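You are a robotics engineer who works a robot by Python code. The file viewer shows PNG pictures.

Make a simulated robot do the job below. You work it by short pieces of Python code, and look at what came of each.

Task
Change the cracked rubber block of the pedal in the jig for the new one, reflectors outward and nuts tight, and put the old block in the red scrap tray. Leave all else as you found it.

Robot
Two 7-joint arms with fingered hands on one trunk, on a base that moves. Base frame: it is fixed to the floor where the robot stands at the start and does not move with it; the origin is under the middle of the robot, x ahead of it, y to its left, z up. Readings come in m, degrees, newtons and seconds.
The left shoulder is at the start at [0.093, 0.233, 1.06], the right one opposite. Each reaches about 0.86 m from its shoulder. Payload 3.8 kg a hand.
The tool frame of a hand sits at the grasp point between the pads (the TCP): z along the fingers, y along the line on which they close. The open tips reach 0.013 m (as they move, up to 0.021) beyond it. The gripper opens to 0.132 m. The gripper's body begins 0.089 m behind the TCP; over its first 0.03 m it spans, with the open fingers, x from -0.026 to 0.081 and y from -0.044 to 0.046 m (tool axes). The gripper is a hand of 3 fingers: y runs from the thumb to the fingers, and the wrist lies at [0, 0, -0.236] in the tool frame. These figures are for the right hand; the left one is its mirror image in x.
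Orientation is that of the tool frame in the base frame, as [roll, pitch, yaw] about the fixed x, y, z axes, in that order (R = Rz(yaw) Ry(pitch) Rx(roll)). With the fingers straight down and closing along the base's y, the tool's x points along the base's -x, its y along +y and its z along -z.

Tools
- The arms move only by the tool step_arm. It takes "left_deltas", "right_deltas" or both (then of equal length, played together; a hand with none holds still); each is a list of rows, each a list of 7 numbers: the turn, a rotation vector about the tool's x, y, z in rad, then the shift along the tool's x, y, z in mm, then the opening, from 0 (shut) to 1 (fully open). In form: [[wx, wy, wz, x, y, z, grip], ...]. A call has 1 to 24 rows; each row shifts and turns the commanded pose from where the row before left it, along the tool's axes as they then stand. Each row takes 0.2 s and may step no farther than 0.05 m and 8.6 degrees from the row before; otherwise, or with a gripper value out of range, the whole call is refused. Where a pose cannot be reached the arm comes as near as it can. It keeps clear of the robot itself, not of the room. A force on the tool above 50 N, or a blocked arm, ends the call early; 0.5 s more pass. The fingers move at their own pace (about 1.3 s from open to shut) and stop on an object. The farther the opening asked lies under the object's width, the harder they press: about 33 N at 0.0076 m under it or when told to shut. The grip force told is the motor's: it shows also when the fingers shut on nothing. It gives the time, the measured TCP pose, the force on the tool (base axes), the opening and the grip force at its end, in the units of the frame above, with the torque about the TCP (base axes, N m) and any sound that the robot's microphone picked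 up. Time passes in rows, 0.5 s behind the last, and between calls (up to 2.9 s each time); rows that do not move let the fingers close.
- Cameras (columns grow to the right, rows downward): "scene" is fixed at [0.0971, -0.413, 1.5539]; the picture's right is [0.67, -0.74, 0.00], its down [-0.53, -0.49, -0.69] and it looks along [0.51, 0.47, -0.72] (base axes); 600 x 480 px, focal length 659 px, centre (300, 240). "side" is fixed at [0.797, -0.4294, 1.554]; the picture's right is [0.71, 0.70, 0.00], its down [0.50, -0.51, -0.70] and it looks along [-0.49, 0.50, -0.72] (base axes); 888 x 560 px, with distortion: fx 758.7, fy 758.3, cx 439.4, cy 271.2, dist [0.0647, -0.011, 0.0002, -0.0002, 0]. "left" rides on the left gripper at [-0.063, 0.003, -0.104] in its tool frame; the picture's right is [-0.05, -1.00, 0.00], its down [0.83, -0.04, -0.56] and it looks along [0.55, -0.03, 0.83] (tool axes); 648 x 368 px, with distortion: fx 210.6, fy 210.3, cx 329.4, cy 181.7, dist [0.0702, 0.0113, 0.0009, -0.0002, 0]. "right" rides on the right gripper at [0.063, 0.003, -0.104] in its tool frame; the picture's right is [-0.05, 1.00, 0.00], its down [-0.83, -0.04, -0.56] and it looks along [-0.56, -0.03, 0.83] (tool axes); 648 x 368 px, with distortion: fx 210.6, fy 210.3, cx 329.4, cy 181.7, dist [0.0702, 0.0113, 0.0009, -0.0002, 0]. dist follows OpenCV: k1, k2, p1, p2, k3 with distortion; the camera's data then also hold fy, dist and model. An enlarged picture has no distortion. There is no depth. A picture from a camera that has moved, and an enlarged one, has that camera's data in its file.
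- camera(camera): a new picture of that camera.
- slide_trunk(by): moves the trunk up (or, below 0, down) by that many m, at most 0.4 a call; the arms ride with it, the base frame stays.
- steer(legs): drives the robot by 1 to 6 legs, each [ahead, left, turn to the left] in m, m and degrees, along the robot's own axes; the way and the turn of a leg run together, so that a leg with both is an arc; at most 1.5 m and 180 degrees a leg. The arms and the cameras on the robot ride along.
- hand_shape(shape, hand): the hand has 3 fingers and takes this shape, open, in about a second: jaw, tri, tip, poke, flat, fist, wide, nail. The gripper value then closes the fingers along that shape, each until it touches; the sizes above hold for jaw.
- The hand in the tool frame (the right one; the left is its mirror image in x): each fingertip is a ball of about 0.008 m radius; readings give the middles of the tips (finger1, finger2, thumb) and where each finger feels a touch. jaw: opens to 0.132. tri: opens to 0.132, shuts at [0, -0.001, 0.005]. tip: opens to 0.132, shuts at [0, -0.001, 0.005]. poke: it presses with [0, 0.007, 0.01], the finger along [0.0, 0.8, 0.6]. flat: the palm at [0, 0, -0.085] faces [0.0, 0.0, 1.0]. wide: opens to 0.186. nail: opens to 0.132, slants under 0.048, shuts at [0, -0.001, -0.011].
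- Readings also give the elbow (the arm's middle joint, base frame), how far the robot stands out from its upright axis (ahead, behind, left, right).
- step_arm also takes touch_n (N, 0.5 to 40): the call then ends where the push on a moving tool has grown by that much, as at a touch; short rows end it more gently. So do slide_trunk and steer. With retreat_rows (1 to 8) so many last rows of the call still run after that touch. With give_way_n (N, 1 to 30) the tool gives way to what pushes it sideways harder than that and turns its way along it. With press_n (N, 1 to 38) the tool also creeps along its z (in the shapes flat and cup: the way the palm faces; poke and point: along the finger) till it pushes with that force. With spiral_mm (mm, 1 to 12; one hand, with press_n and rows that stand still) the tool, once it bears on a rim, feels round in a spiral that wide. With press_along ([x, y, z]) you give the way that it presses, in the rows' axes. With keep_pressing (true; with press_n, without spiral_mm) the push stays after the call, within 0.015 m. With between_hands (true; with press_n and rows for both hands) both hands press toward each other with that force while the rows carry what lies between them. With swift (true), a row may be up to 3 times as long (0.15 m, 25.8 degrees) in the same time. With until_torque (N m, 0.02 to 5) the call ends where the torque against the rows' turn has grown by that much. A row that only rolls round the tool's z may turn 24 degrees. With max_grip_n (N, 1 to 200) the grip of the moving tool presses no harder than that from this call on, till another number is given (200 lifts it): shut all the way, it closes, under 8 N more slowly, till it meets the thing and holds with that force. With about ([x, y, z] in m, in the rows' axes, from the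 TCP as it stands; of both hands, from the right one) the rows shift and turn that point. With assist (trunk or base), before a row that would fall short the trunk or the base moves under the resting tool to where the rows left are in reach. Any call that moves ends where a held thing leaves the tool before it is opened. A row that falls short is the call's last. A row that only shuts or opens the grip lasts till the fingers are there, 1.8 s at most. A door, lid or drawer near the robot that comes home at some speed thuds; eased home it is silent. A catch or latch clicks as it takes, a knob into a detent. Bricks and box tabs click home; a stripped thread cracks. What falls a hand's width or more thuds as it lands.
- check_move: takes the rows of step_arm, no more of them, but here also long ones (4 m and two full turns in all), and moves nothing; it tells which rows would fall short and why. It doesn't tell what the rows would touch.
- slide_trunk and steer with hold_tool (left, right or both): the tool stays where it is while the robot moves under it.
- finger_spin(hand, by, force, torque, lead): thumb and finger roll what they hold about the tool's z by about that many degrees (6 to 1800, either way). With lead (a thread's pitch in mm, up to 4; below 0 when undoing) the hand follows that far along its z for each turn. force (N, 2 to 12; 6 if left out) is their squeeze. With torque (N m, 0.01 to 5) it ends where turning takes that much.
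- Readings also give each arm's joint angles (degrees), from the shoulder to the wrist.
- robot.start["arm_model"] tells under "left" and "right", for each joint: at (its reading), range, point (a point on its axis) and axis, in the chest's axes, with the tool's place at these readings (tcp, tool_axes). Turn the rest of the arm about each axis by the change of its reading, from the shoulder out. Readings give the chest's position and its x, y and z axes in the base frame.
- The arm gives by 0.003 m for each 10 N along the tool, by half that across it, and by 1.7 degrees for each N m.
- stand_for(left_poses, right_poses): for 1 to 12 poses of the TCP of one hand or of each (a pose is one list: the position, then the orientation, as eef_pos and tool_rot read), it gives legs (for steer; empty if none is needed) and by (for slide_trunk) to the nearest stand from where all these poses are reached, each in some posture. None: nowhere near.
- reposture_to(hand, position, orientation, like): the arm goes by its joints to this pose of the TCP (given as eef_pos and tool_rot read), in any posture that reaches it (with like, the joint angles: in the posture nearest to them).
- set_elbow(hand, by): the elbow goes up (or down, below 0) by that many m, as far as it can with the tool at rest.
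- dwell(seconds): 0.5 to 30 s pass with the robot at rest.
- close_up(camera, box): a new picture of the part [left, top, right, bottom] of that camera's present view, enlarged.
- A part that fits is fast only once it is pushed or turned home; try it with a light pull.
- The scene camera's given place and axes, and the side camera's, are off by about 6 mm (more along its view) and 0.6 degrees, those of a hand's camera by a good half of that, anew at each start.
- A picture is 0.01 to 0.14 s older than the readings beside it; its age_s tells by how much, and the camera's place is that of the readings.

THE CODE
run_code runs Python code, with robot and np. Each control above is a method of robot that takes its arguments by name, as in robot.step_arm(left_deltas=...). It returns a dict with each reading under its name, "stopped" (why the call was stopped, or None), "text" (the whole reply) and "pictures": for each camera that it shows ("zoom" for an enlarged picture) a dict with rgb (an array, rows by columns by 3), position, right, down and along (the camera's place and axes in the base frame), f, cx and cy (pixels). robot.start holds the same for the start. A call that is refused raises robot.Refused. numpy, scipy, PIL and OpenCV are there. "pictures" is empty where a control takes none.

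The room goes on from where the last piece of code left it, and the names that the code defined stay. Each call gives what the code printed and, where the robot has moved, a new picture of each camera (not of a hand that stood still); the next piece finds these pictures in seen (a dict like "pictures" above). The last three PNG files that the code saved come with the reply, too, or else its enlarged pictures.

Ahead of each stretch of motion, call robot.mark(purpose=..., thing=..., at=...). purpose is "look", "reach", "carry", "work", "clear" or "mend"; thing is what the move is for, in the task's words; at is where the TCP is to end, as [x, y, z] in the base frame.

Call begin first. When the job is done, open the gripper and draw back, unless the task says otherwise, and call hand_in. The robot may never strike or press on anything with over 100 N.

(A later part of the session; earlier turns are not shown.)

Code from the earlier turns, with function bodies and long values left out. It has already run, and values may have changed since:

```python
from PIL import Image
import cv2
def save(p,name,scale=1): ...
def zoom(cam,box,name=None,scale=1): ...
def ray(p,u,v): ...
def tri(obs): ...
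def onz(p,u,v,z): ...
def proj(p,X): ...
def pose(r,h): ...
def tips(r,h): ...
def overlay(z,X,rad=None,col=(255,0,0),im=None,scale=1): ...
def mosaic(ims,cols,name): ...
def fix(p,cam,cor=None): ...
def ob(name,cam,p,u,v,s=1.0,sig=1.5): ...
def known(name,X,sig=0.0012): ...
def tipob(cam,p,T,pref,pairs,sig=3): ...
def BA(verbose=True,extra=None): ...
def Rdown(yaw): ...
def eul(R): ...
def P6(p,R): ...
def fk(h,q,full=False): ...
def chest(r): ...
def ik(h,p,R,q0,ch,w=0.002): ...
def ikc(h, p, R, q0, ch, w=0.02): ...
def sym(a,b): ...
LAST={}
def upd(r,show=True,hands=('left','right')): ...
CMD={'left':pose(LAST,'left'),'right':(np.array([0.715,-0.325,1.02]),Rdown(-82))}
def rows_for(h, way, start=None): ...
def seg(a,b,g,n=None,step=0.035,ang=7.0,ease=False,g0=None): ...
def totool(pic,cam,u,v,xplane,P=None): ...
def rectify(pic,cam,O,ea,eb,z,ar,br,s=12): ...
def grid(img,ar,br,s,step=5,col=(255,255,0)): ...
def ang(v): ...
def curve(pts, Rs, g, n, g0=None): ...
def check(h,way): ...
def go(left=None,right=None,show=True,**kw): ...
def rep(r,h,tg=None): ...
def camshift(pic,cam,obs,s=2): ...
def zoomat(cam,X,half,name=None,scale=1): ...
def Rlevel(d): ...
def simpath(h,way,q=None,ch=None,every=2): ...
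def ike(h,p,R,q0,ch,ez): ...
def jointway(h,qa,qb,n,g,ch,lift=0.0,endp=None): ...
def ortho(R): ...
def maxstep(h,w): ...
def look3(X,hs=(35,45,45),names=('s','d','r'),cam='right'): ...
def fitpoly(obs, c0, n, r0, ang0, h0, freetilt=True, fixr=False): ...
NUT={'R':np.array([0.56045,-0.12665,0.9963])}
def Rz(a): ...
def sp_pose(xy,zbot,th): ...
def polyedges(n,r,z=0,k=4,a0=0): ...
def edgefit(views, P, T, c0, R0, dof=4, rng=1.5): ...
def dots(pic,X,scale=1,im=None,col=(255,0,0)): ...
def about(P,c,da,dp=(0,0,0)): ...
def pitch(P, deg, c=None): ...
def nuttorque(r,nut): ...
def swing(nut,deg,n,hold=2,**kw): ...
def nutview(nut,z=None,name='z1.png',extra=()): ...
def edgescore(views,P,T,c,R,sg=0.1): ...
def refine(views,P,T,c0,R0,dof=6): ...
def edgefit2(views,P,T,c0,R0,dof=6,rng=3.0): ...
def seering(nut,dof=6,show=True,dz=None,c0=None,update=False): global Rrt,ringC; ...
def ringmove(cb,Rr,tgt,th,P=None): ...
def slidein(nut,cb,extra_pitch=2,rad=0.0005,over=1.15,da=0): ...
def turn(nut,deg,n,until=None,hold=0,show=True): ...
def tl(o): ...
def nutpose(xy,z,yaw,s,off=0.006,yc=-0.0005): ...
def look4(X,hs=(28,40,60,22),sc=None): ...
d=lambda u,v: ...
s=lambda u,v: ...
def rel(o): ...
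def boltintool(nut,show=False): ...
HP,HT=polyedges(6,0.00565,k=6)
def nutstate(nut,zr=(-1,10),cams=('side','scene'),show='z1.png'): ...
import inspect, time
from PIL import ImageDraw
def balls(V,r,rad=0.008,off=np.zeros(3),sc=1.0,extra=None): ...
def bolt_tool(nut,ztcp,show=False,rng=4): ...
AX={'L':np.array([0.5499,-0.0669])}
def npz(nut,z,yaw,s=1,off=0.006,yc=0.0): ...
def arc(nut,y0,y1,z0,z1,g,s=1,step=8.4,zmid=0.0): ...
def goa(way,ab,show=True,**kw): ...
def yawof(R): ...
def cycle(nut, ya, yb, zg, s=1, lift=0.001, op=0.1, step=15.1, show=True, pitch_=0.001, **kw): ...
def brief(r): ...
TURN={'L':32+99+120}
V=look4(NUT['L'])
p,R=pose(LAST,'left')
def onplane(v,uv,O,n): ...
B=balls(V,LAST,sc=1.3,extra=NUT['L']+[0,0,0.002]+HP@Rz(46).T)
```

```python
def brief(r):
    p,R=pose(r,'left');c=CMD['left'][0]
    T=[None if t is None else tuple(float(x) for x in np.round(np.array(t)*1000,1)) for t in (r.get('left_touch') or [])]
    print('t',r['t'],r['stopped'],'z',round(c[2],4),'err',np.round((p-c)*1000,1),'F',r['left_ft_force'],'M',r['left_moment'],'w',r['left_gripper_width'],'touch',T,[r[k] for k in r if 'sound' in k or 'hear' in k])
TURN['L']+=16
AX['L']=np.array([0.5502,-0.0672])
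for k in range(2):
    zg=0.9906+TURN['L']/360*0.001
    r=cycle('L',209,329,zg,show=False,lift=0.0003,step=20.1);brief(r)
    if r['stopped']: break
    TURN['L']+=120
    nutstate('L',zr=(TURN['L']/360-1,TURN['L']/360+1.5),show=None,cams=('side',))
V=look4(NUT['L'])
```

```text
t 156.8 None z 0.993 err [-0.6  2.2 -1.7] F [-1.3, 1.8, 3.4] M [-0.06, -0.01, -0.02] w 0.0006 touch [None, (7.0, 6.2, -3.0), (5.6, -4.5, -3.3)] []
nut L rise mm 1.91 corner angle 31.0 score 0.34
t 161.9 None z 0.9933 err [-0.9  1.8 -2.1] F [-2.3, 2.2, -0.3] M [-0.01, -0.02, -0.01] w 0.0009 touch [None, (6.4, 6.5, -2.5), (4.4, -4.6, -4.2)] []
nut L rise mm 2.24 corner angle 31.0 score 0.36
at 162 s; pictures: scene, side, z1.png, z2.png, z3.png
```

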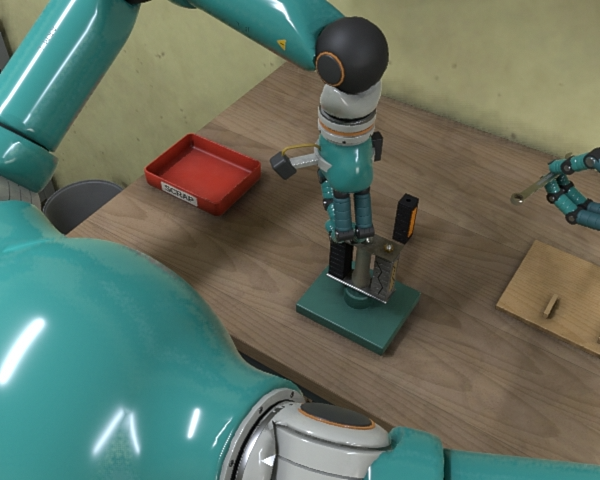

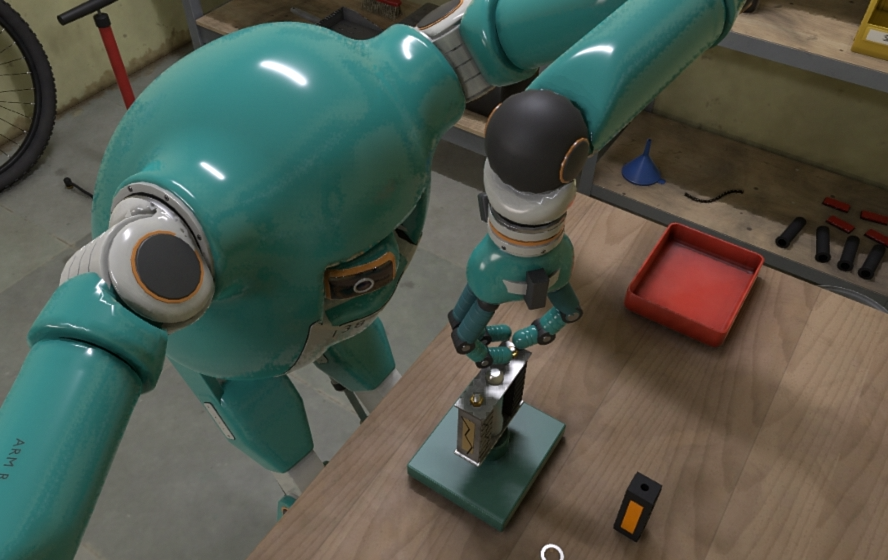

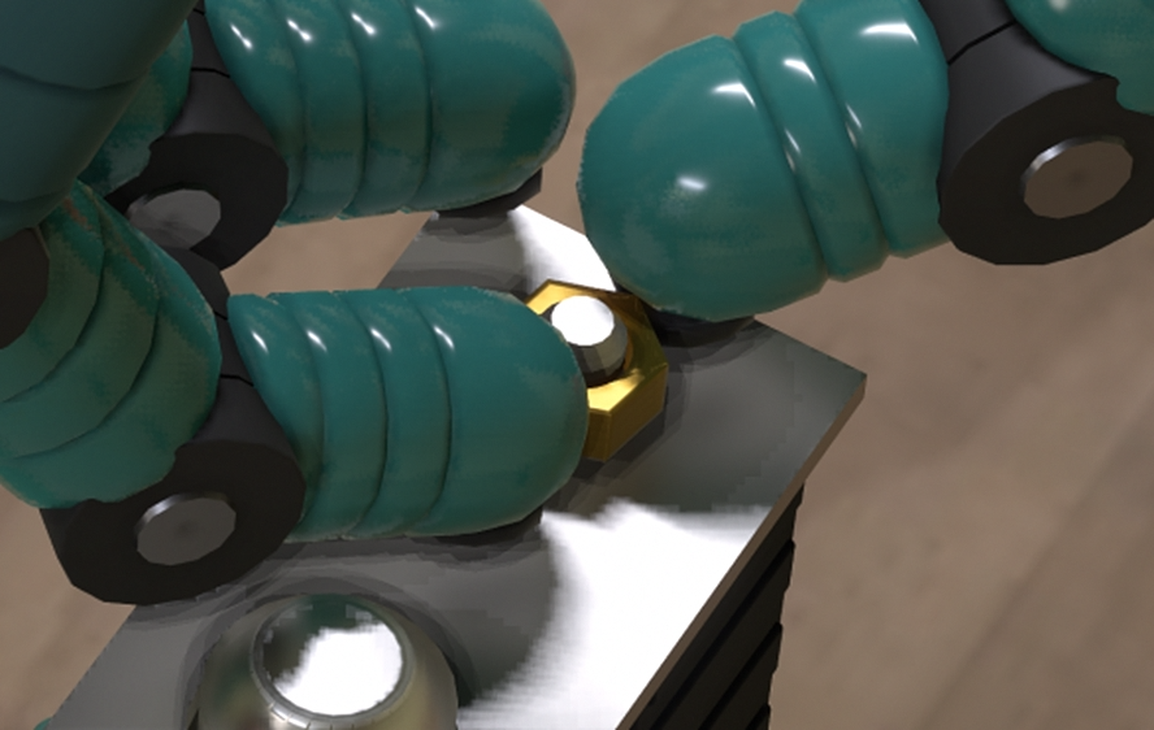

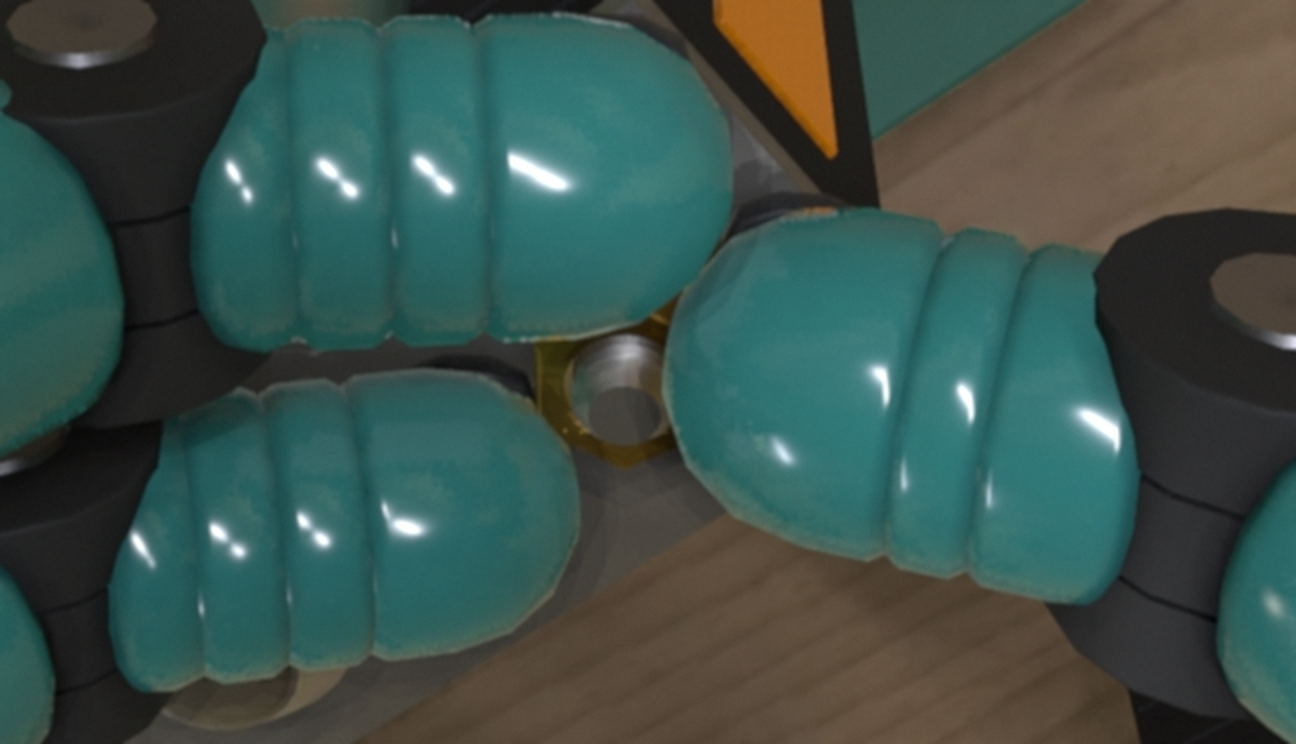

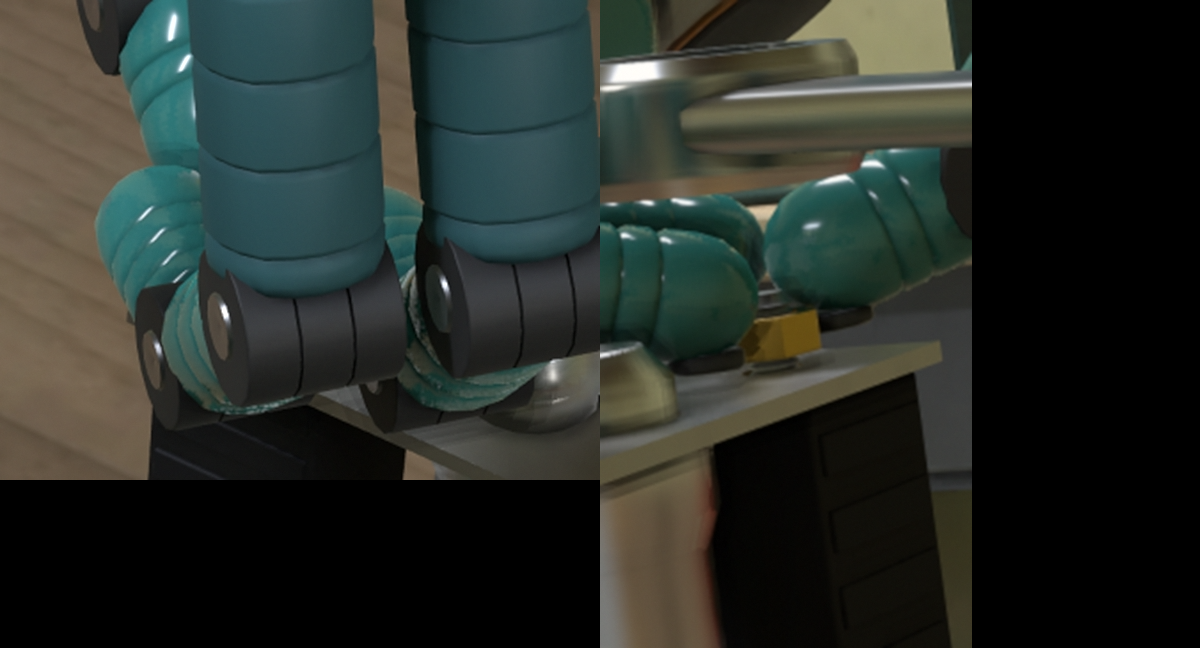

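```python
def toolview(ztool,name='z2.png',xr=(-8,20),yr=(-16,16),s=24):
    # left-camera picture rectified on a plane of the tool frame; tool x down, tool y to the left
    p,R=pose(LAST,'left');O=p+R@[0,0,ztool/1000]
    pic=zoomat('left',O+R@[np.mean(xr)/1000,0,0],60);q=fix(pic,'left')
    Y,X=np.meshgrid(np.arange(yr[1],yr[0],-1/s),np.arange(xr[0],xr[1],1/s))
    W=O+X.reshape(-1,1)/1000*R[:,0]+Y.reshape(-1,1)/1000*R[:,1]
    uv=proj(q,W).astype(np.float32)
    im=Image.fromarray(cv2.remap(pic['rgb'],uv[:,0].reshape(X.shape)-0.5,uv[:,1].reshape(X.shape)-0.5,cv2.INTER_CUBIC));d=ImageDraw.Draw(im)
    for x in range(int(xr[0]),int(xr[1])+1,2):
        d.text((2,(x-xr[0])*s-5),str(x),fill=(255,255,0))
        for y in range(int(yr[0]),int(yr[1])+1,2):
            u,v=(yr[1]-y)*s,(x-xr[0])*s;d.ellipse([u-1,v-1,u+1,v+1],fill=(255,0,0) if (y==0 or x==0) else (255,255,0))
    for y in range(int(yr[0]),int(yr[1])+1,2): d.text(((yr[1]-y)*s-5,2),str(y),fill=(255,255,0))
    if name: im.save(name)
    return im
a=toolview(-(0.9983-0.9915)*1000,None)
AX['L']=np.array([0.5494,-0.0663])
def back(nut,ya,zg,s=1,op=0.12,step=20.1,lift=0.0):
    p,R=CMD['left'];y=yawof(R);zo=zg+lift
    return [(p,R,op),npz(nut,zo,y,s)+(op,)]+arc(nut,y,ya,zo,zo,op,s,step)
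def fore(nut,ya,yb,zg,s=1,op=0.12,step=20.1):
    return [npz(nut,zg,ya,s)+(op*0.7,),npz(nut,zg,ya,s)+(0.0,)]+arc(nut,ya,yb,zg,zg+0.001*(yb-ya)/360,0.0,s,step)
r=go(left=back('L',209,0.9932),swift=True,show=False);brief(r)
nutstate('L',zr=(1,4),show='z3.png')
b=toolview(-(0.9983-0.9915)*1000,None)
mosaic([a,b],2,'z2.png');save(zoomat('right',NUT['L'],22),'z1.png',1.5)
```

```text
t 164.8 None z 0.9932 err [ 0.4  0.5 -3. ] F [0.4, -0.6, -0.1] M [-0.01, 0.0, 0.0] w 0.0156 touch [] []
nut L rise mm 1.85 corner angle 29.0 score 0.47
at 165 s; pictures: scene, left, side, z3.png, z2.png, z1.png
```

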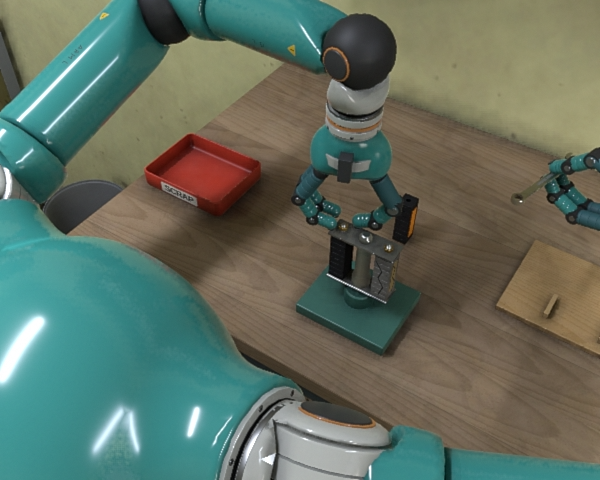

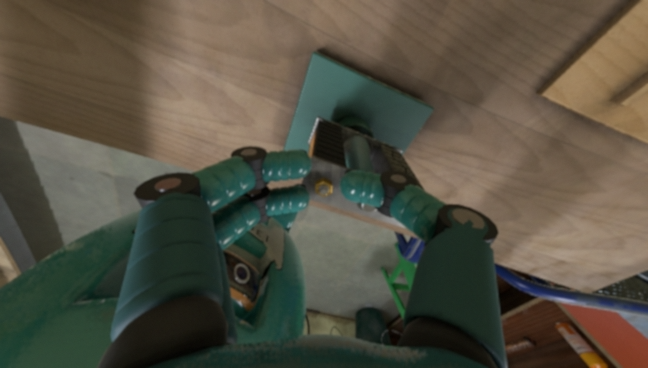

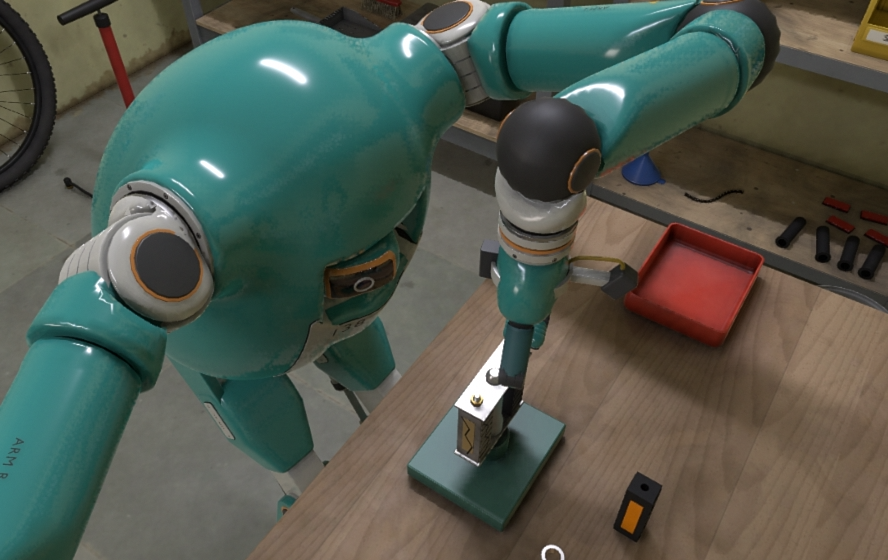

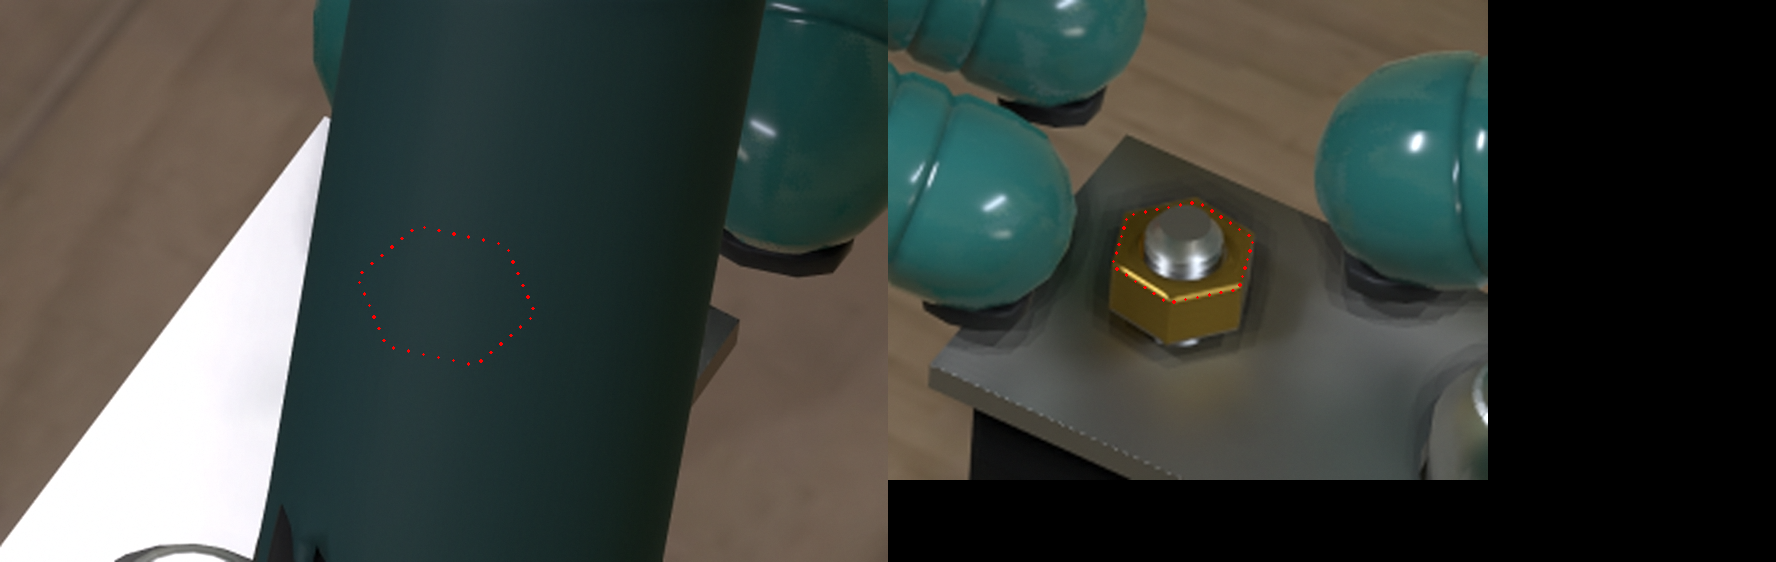

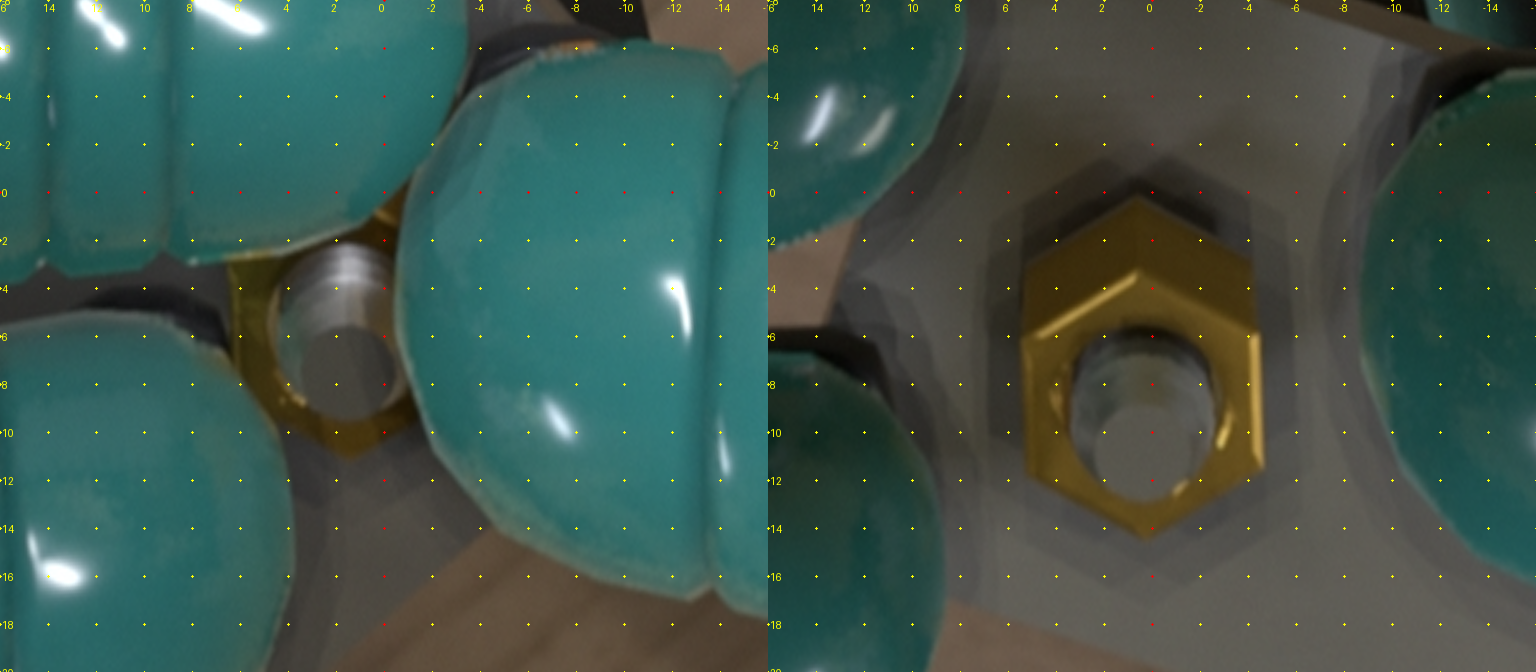

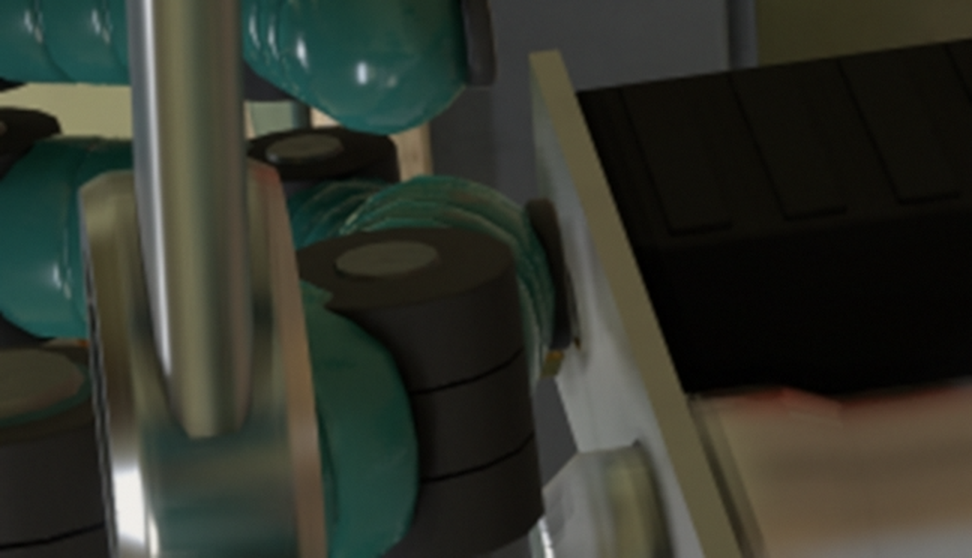

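```python
AX['L']=np.array([0.5485,-0.0674])
def npz(nut,z,yaw,s=1,off=0.0055,yc=0.0): return nutpose(AX[nut],z,yaw,s,off,yc)
rise=2.2
ZB=0.9917
r=go(left=fore('L',209,329,ZB+rise/1000),swift=True,show=False);brief(r)
rise+=1/3
nutstate('L',zr=(rise-1,rise+1),show=None,cams=('side',))
ims=[toolview(-7,None,s=14)]
for k in range(2):
    zg=ZB+rise/1000
    r=go(left=back('L',209,zg)+fore('L',209,329,zg),swift=True,show=False);brief(r)
    if r['stopped']: break
    rise+=1/3
    nutstate('L',zr=(rise-1,rise+1),show=None,cams=('side',))
    ims.append(toolview(-7,None,s=14))
V=look4(NUT['L']);mosaic(ims,3,'z2.png');print(rise)
```

```text
t 167.7 None z 0.9942 err [-0.2  0.7 -2.7] F [1.6, 0.5, 2.1] M [0.01, -0.01, 0.04] w 0.0008 touch [None, (7.1, 5.3, -3.2), (4.8, -5.2, -4.1)] []
nut L rise mm 2.68 corner angle 31.0 score 0.35
t 172.9 None z 0.9946 err [ 0.1  1.1 -1.1] F [2.8, -2.2, 2.5] M [-0.04, 0.03, -0.04] w 0.0008 touch [None, (6.2, 5.1, -3.2), (3.6, -2.8, -5.0)] []
nut L rise mm 2.72 corner angle 38.0 score 0.27
t 178.4 None z 0.9949 err [-0.8  1.2 -2.2] F [1.6, -0.2, -0.1] M [-0.02, 0.0, 0.02] w 0.0016 touch [None, (7.2, 5.8, -2.6), (5.1, -5.4, -3.3)] []
nut L rise mm 3.25 corner angle 30.0 score 0.35
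3.2000000000000006
at 178 s; pictures: scene, left, side, z1.png, z3.png, z2.png
```

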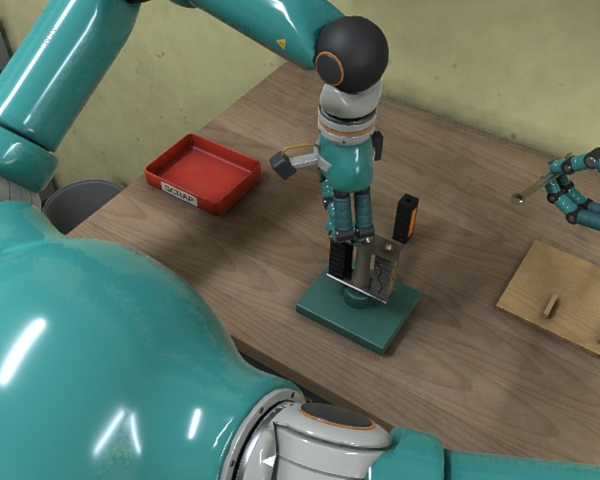

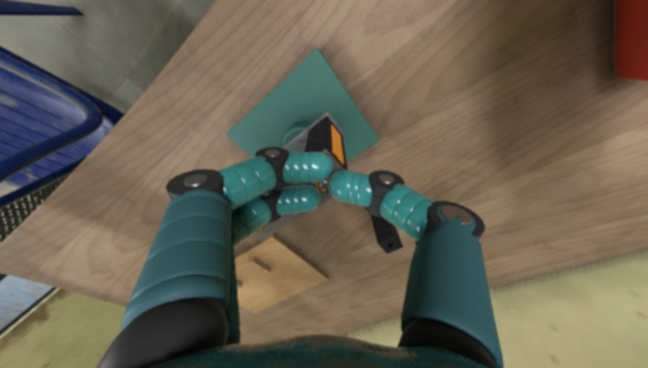

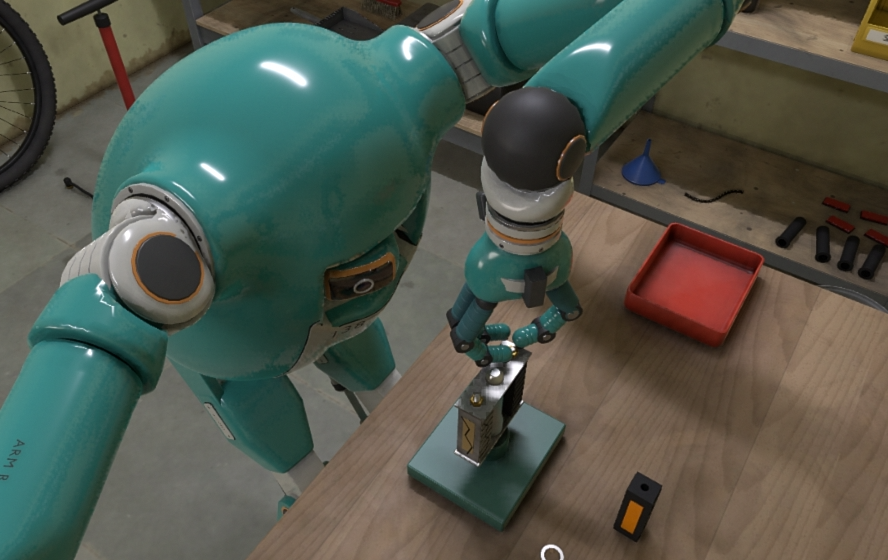

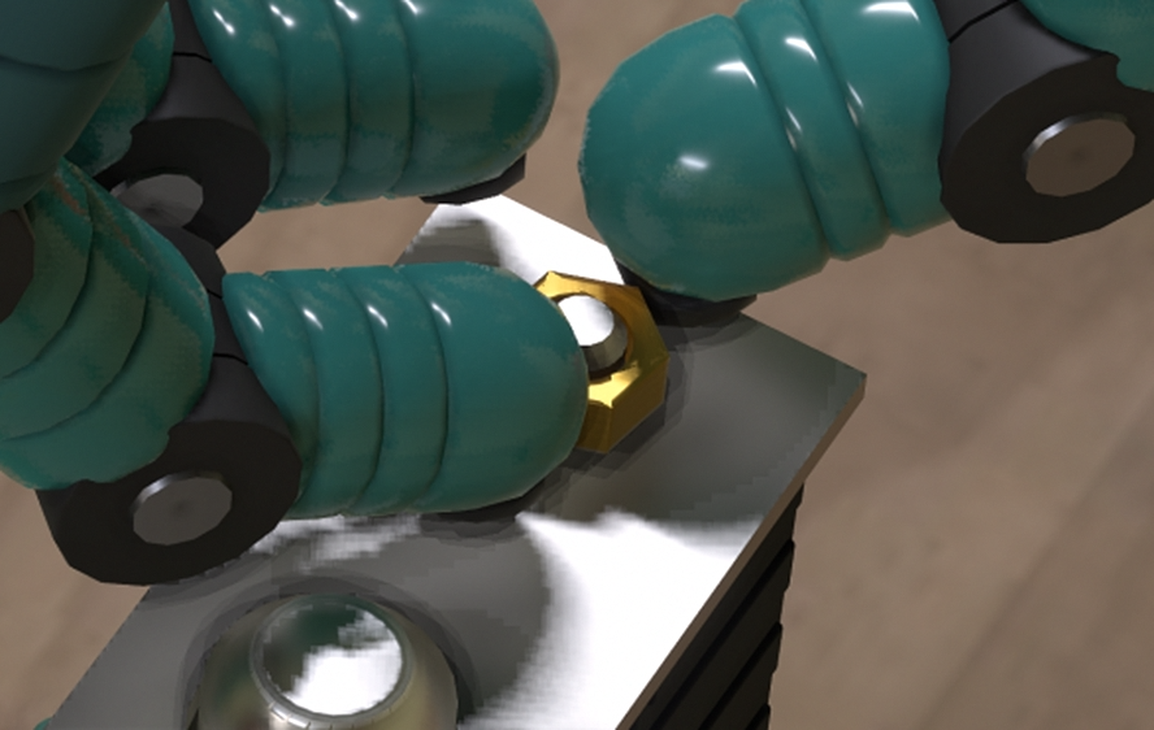

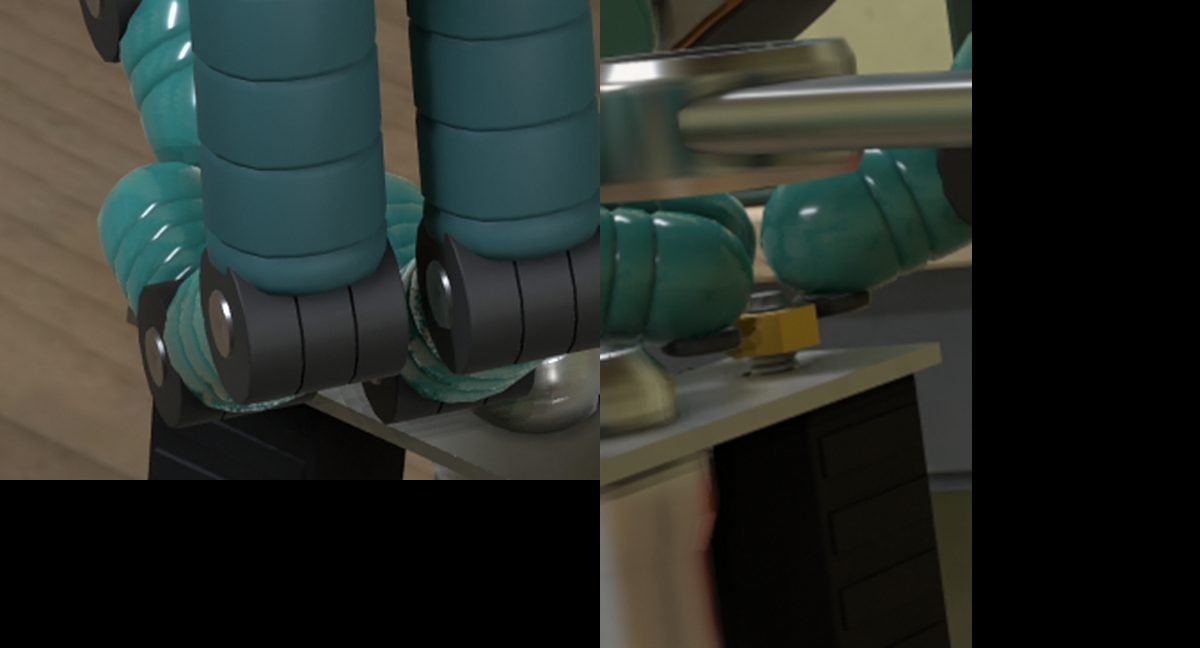

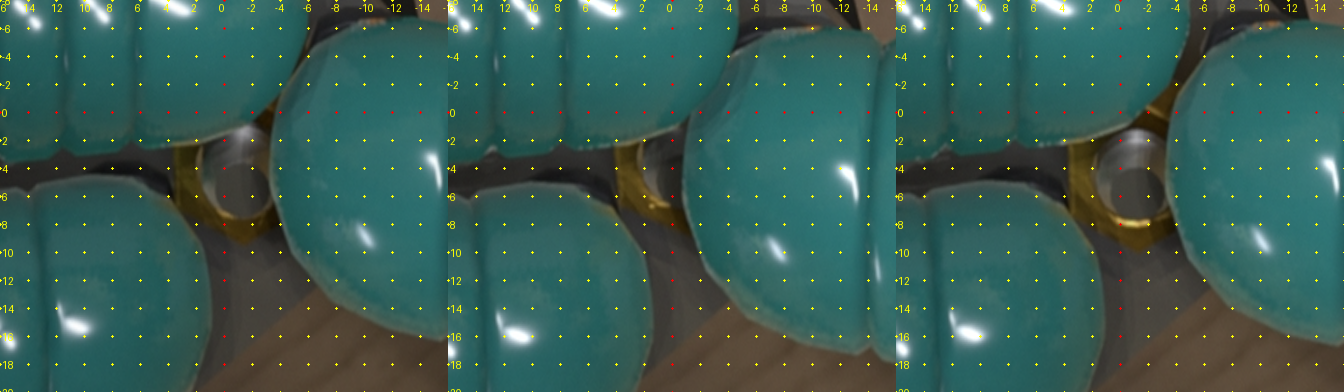

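```python
st0=robot.start;p0_,R0_=pose(st0,'left');c0_=st0['pictures']['left']
def camR(c):
    A=np.stack([c['right'],c['down'],c['along']],1);U,_,Vt=np.linalg.svd(A);return U@Vt
TC=(R0_.T@(np.array(c0_['position'])-p0_),R0_.T@camR(c0_));print(TC)
def toolpose(pic):
    R=camR(pic)@TC[1].T;return np.array(pic['position'])-R@TC[0],R
def toolpic(half=60,c=(0.006,0,-0.007)):
    p,R=pose(LAST,'left');pic=zoomat('left',p+R@np.array(c),half);q=dict(pic)
    q['position']=TC[0];q['right'],q['down'],q['along']=TC[1].T
    return fix(q,'left')
def toolview(ztool,name='z2.png',xr=(-8,20),yr=(-16,16),s=24,half=60):
    q=toolpic(half,(np.mean(xr)/1000,np.mean(yr)/1000,ztool/1000))
    Y,X=np.meshgrid(np.arange(yr[1],yr[0],-1/s),np.arange(xr[0],xr[1],1/s))
    W=np.stack([X.ravel(),Y.ravel(),np.full(X.size,ztool)],1)/1000
    uv=proj(q,W).astype(np.float32)
    im=Image.fromarray(cv2.remap(q['rgb'],uv[:,0].reshape(X.shape)-0.5,uv[:,1].reshape(X.shape)-0.5,cv2.INTER_CUBIC));d=ImageDraw.Draw(im)
    stp=2 if s>=10 else 10
    for x in range(int(xr[0]),int(xr[1])+1,stp):
        d.text((2,(x-xr[0])*s-5),str(x),fill=(255,255,0))
        for y in range(int(yr[0]),int(yr[1])+1,stp):
            u,v=(yr[1]-y)*s,(x-xr[0])*s;d.ellipse([u-1,v-1,u+1,v+1],fill=(255,0,0) if (y==0 or x==0) else (255,255,0))
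    for y in range(int(yr[0]),int(yr[1])+1,stp): d.text(((yr[1]-y)*s-5,2),str(y),fill=(255,255,0))
    if name: im.save(name)
    return im
ZB=0.9914;ims=[];ims2=[]
for k in range(6):
    zg=ZB+rise/1000
    r=go(left=back('L',209,zg)+fore('L',209,329,zg),swift=True,show=False);brief(r)
    if r['stopped']: break
    m,a=nutstate('L',zr=(rise-0.7,rise+1.3),show=None,cams=('side',))
    rise=rise+1/3 if abs(m-0.05-rise-1/3)<0.25 else m-0.05
    ims.append(toolview(-6.7,None,s=14));ims2.append(Image.fromarray(zoomat('right',NUT['L']+[0,0,0.004],14)['rgb']).rotate(-90,expand=True))
save(zoomat('side',NUT['L'],40),'z1.png');mosaic(ims,3,'z2.png');mosaic(ims2,6,'z3.png');print(rise)
```

```text
(array([-0.0646,  0.0029, -0.1044]), array([[-0.053 ,  0.83  ,  0.5552],
       [-0.9986, -0.0434, -0.0304],
       [-0.0012, -0.556 ,  0.8312]]))
t 183.9 None z 0.9949 err [-0.5  1.5 -1.7] F [-1.2, 0.1, 2.2] M [0.01, 0.04, 0.0] w 0.0013 touch [None, (7.5, 4.9, -2.0), (4.5, -5.1, -4.3)] []
nut L rise mm 3.55 corner angle 31.0 score 0.36
t 189.0 None z 0.9953 err [-0.6  1.9 -1.6] F [-0.2, -4.2, 0.9] M [-0.02, 0.02, -0.03] w 0.0006 touch [None, (7.4, 4.9, -1.9), (4.8, -4.2, -2.8)] []
nut L rise mm 3.93 corner angle 29.0 score 0.35
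t 194.0 None z 0.9956 err [-0.7  2.3 -2.2] F [-0.5, -1.6, -0.4] M [0.01, 0.03, -0.02] w 0.0009 touch [None, (7.0, 4.9, -2.3), (5.2, -5.2, -4.2)] []
nut L rise mm 4.47 corner angle 29.0 score 0.31
t 199.5 None z 0.9959 err [-1.9  3.1  0.5] F [-1.4, -3.2, 1.0] M [0.01, 0.01, -0.03] w 0.0 touch [None, (7.5, 3.8, -2.0), (4.8, -4.8, -3.2)] []
nut L rise mm 4.95 corner angle 39.0 score 0.33
t 204.8 None z 0.9966 err [-1.1  4.3 -1.1] F [-0.3, -0.4, -1.0] M [0.0, -0.01, -0.02] w 0.0 touch [] []
nut L rise mm 5.85 corner angle 10.0 score 0.19
t 209.9 None z 0.9975 err [-1.2  4.7  0.3] F [-0.6, 0.0, 0.6] M [0.0, -0.03, 0.01] w 0.0 touch [] []
nut L rise mm 6.6 corner angle 56.0 score 0.16
6.550000000000005
at 210 s; pictures: scene, left, side, z1.png, z2.png
```

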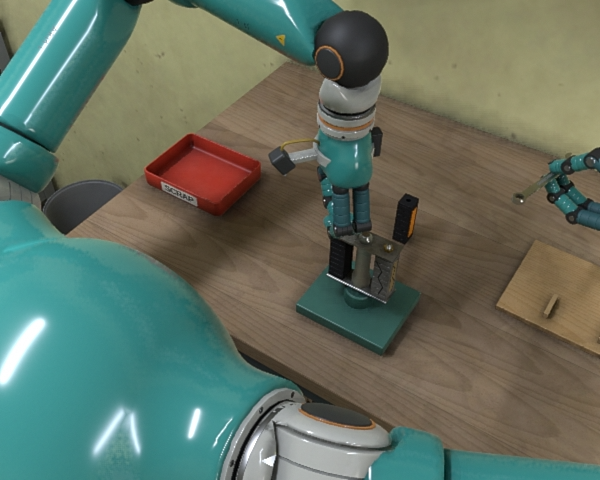

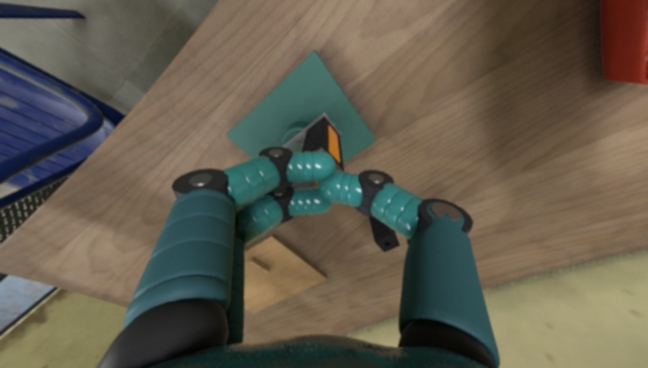

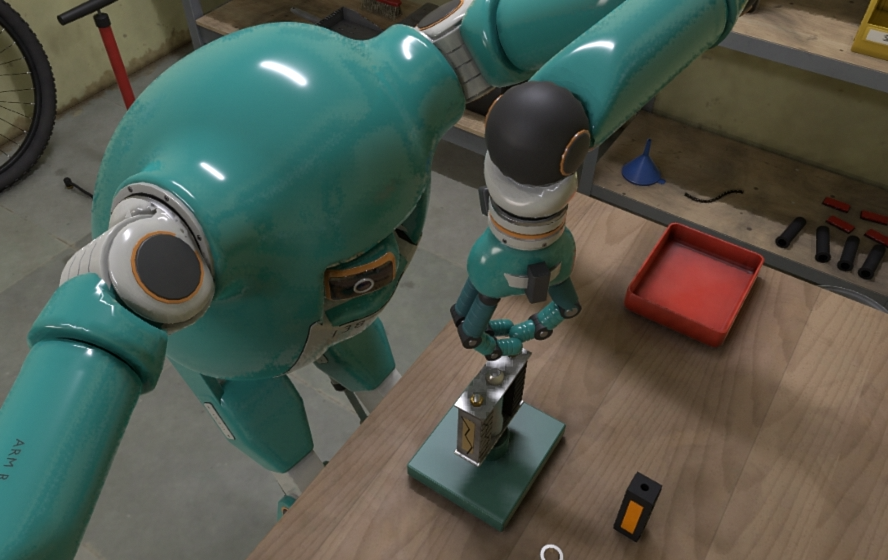

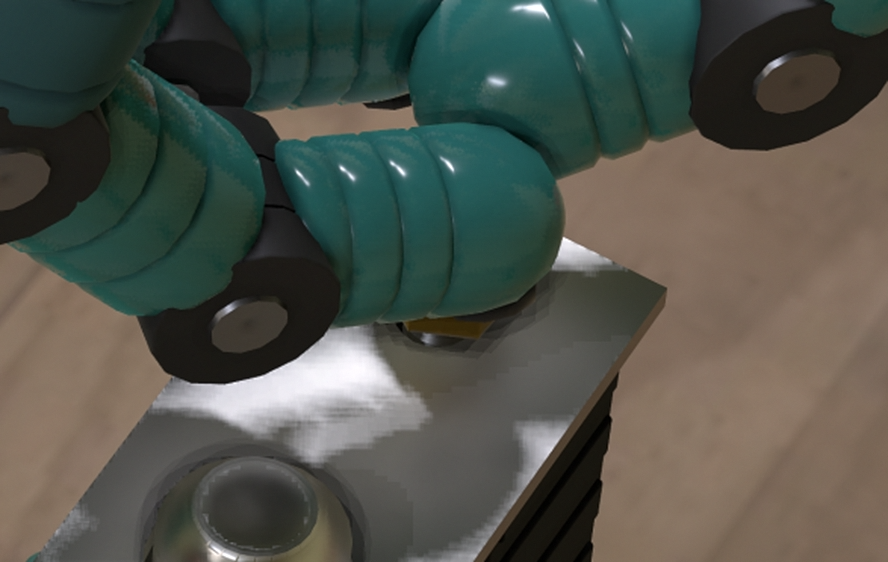

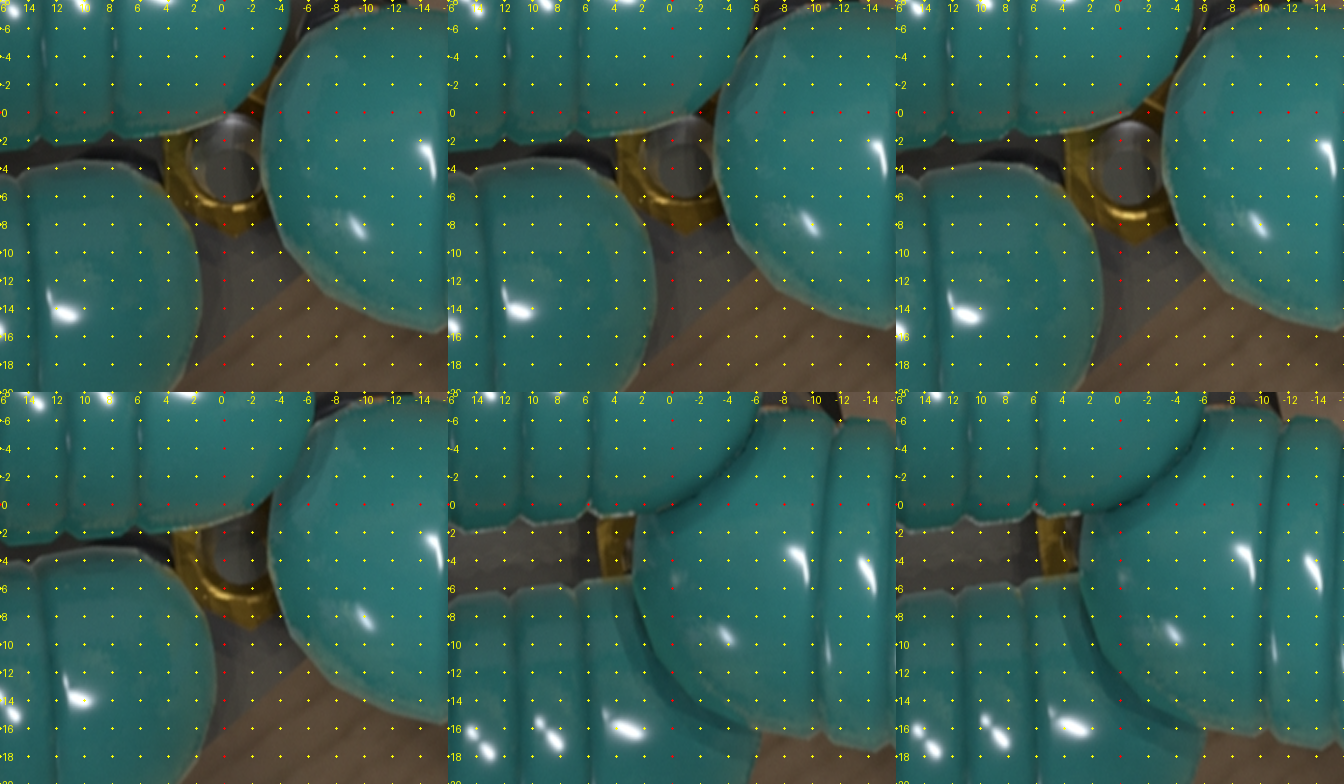

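```python
print({k:LAST[k] for k in ['robot x, y, heading','chest position','right_eef_pos','left_eef_pos','left_tool_rot','left_joint angles','left_fingertips','left_elbow','trunk travel left (down, up)']})
print(CMD['left'][0])
c=robot.camera(camera='left');print({k:v for k,v in c.items() if k!='pictures'})
print(toolpose(c['pictures']['left'])[0],toolpose(seen['left'])[0])
print(robot.check_move(left_deltas=[[0,0,0,0,0,0,0]])['text'])
V=look4(NUT['L'])
B=balls(V,LAST,sc=1.3,extra=NUT['L']+[0,0,0.0045]+HP@Rz(39).T)
B['side'].save('z1.png');mosaic([B['scene'],B['right'].rotate(-90,expand=True)],2,'z3.png')
```

```text
{'robot x, y, heading': [0.17, -0.0431, 5.3], 'chest position': [0.215, -0.0372, 1.0503], 'right_eef_pos': [0.7774, -0.2192, 1.0296], 'left_eef_pos': [0.5426, -0.0599, 0.9978], 'left_tool_rot': [-179.7, 0.2, -30.9], 'left_joint angles': [149.3, 39.8, -83.3, 102.8, -57.8, 85.8, 147.2], 'left_fingertips': [[-0.0114, 0.0033, -0.0114], [0.012, 0.0025, -0.0118], [0.0003, -0.0052, -0.0114]], 'left_elbow': [0.5075, 0.2379, 1.2403], 'trunk travel left (down, up)': [-0.351, 0.13]}
[ 0.5438 -0.0646  0.9975]
{'stopped': None, 'text': 'taken', 'taken': ''}
[ 0.5439 -0.0601  0.9975] [ 0.5439 -0.0601  0.9975]
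every row is in reach
left fingertips at the last pose, as now bent (base frame): [[0.531, -0.057, 1.01], [0.552, -0.069, 1.01], [0.546, -0.056, 1.011]]
at 210 s; pictures: scene, side, z2.png, z1.png, z3.png
```

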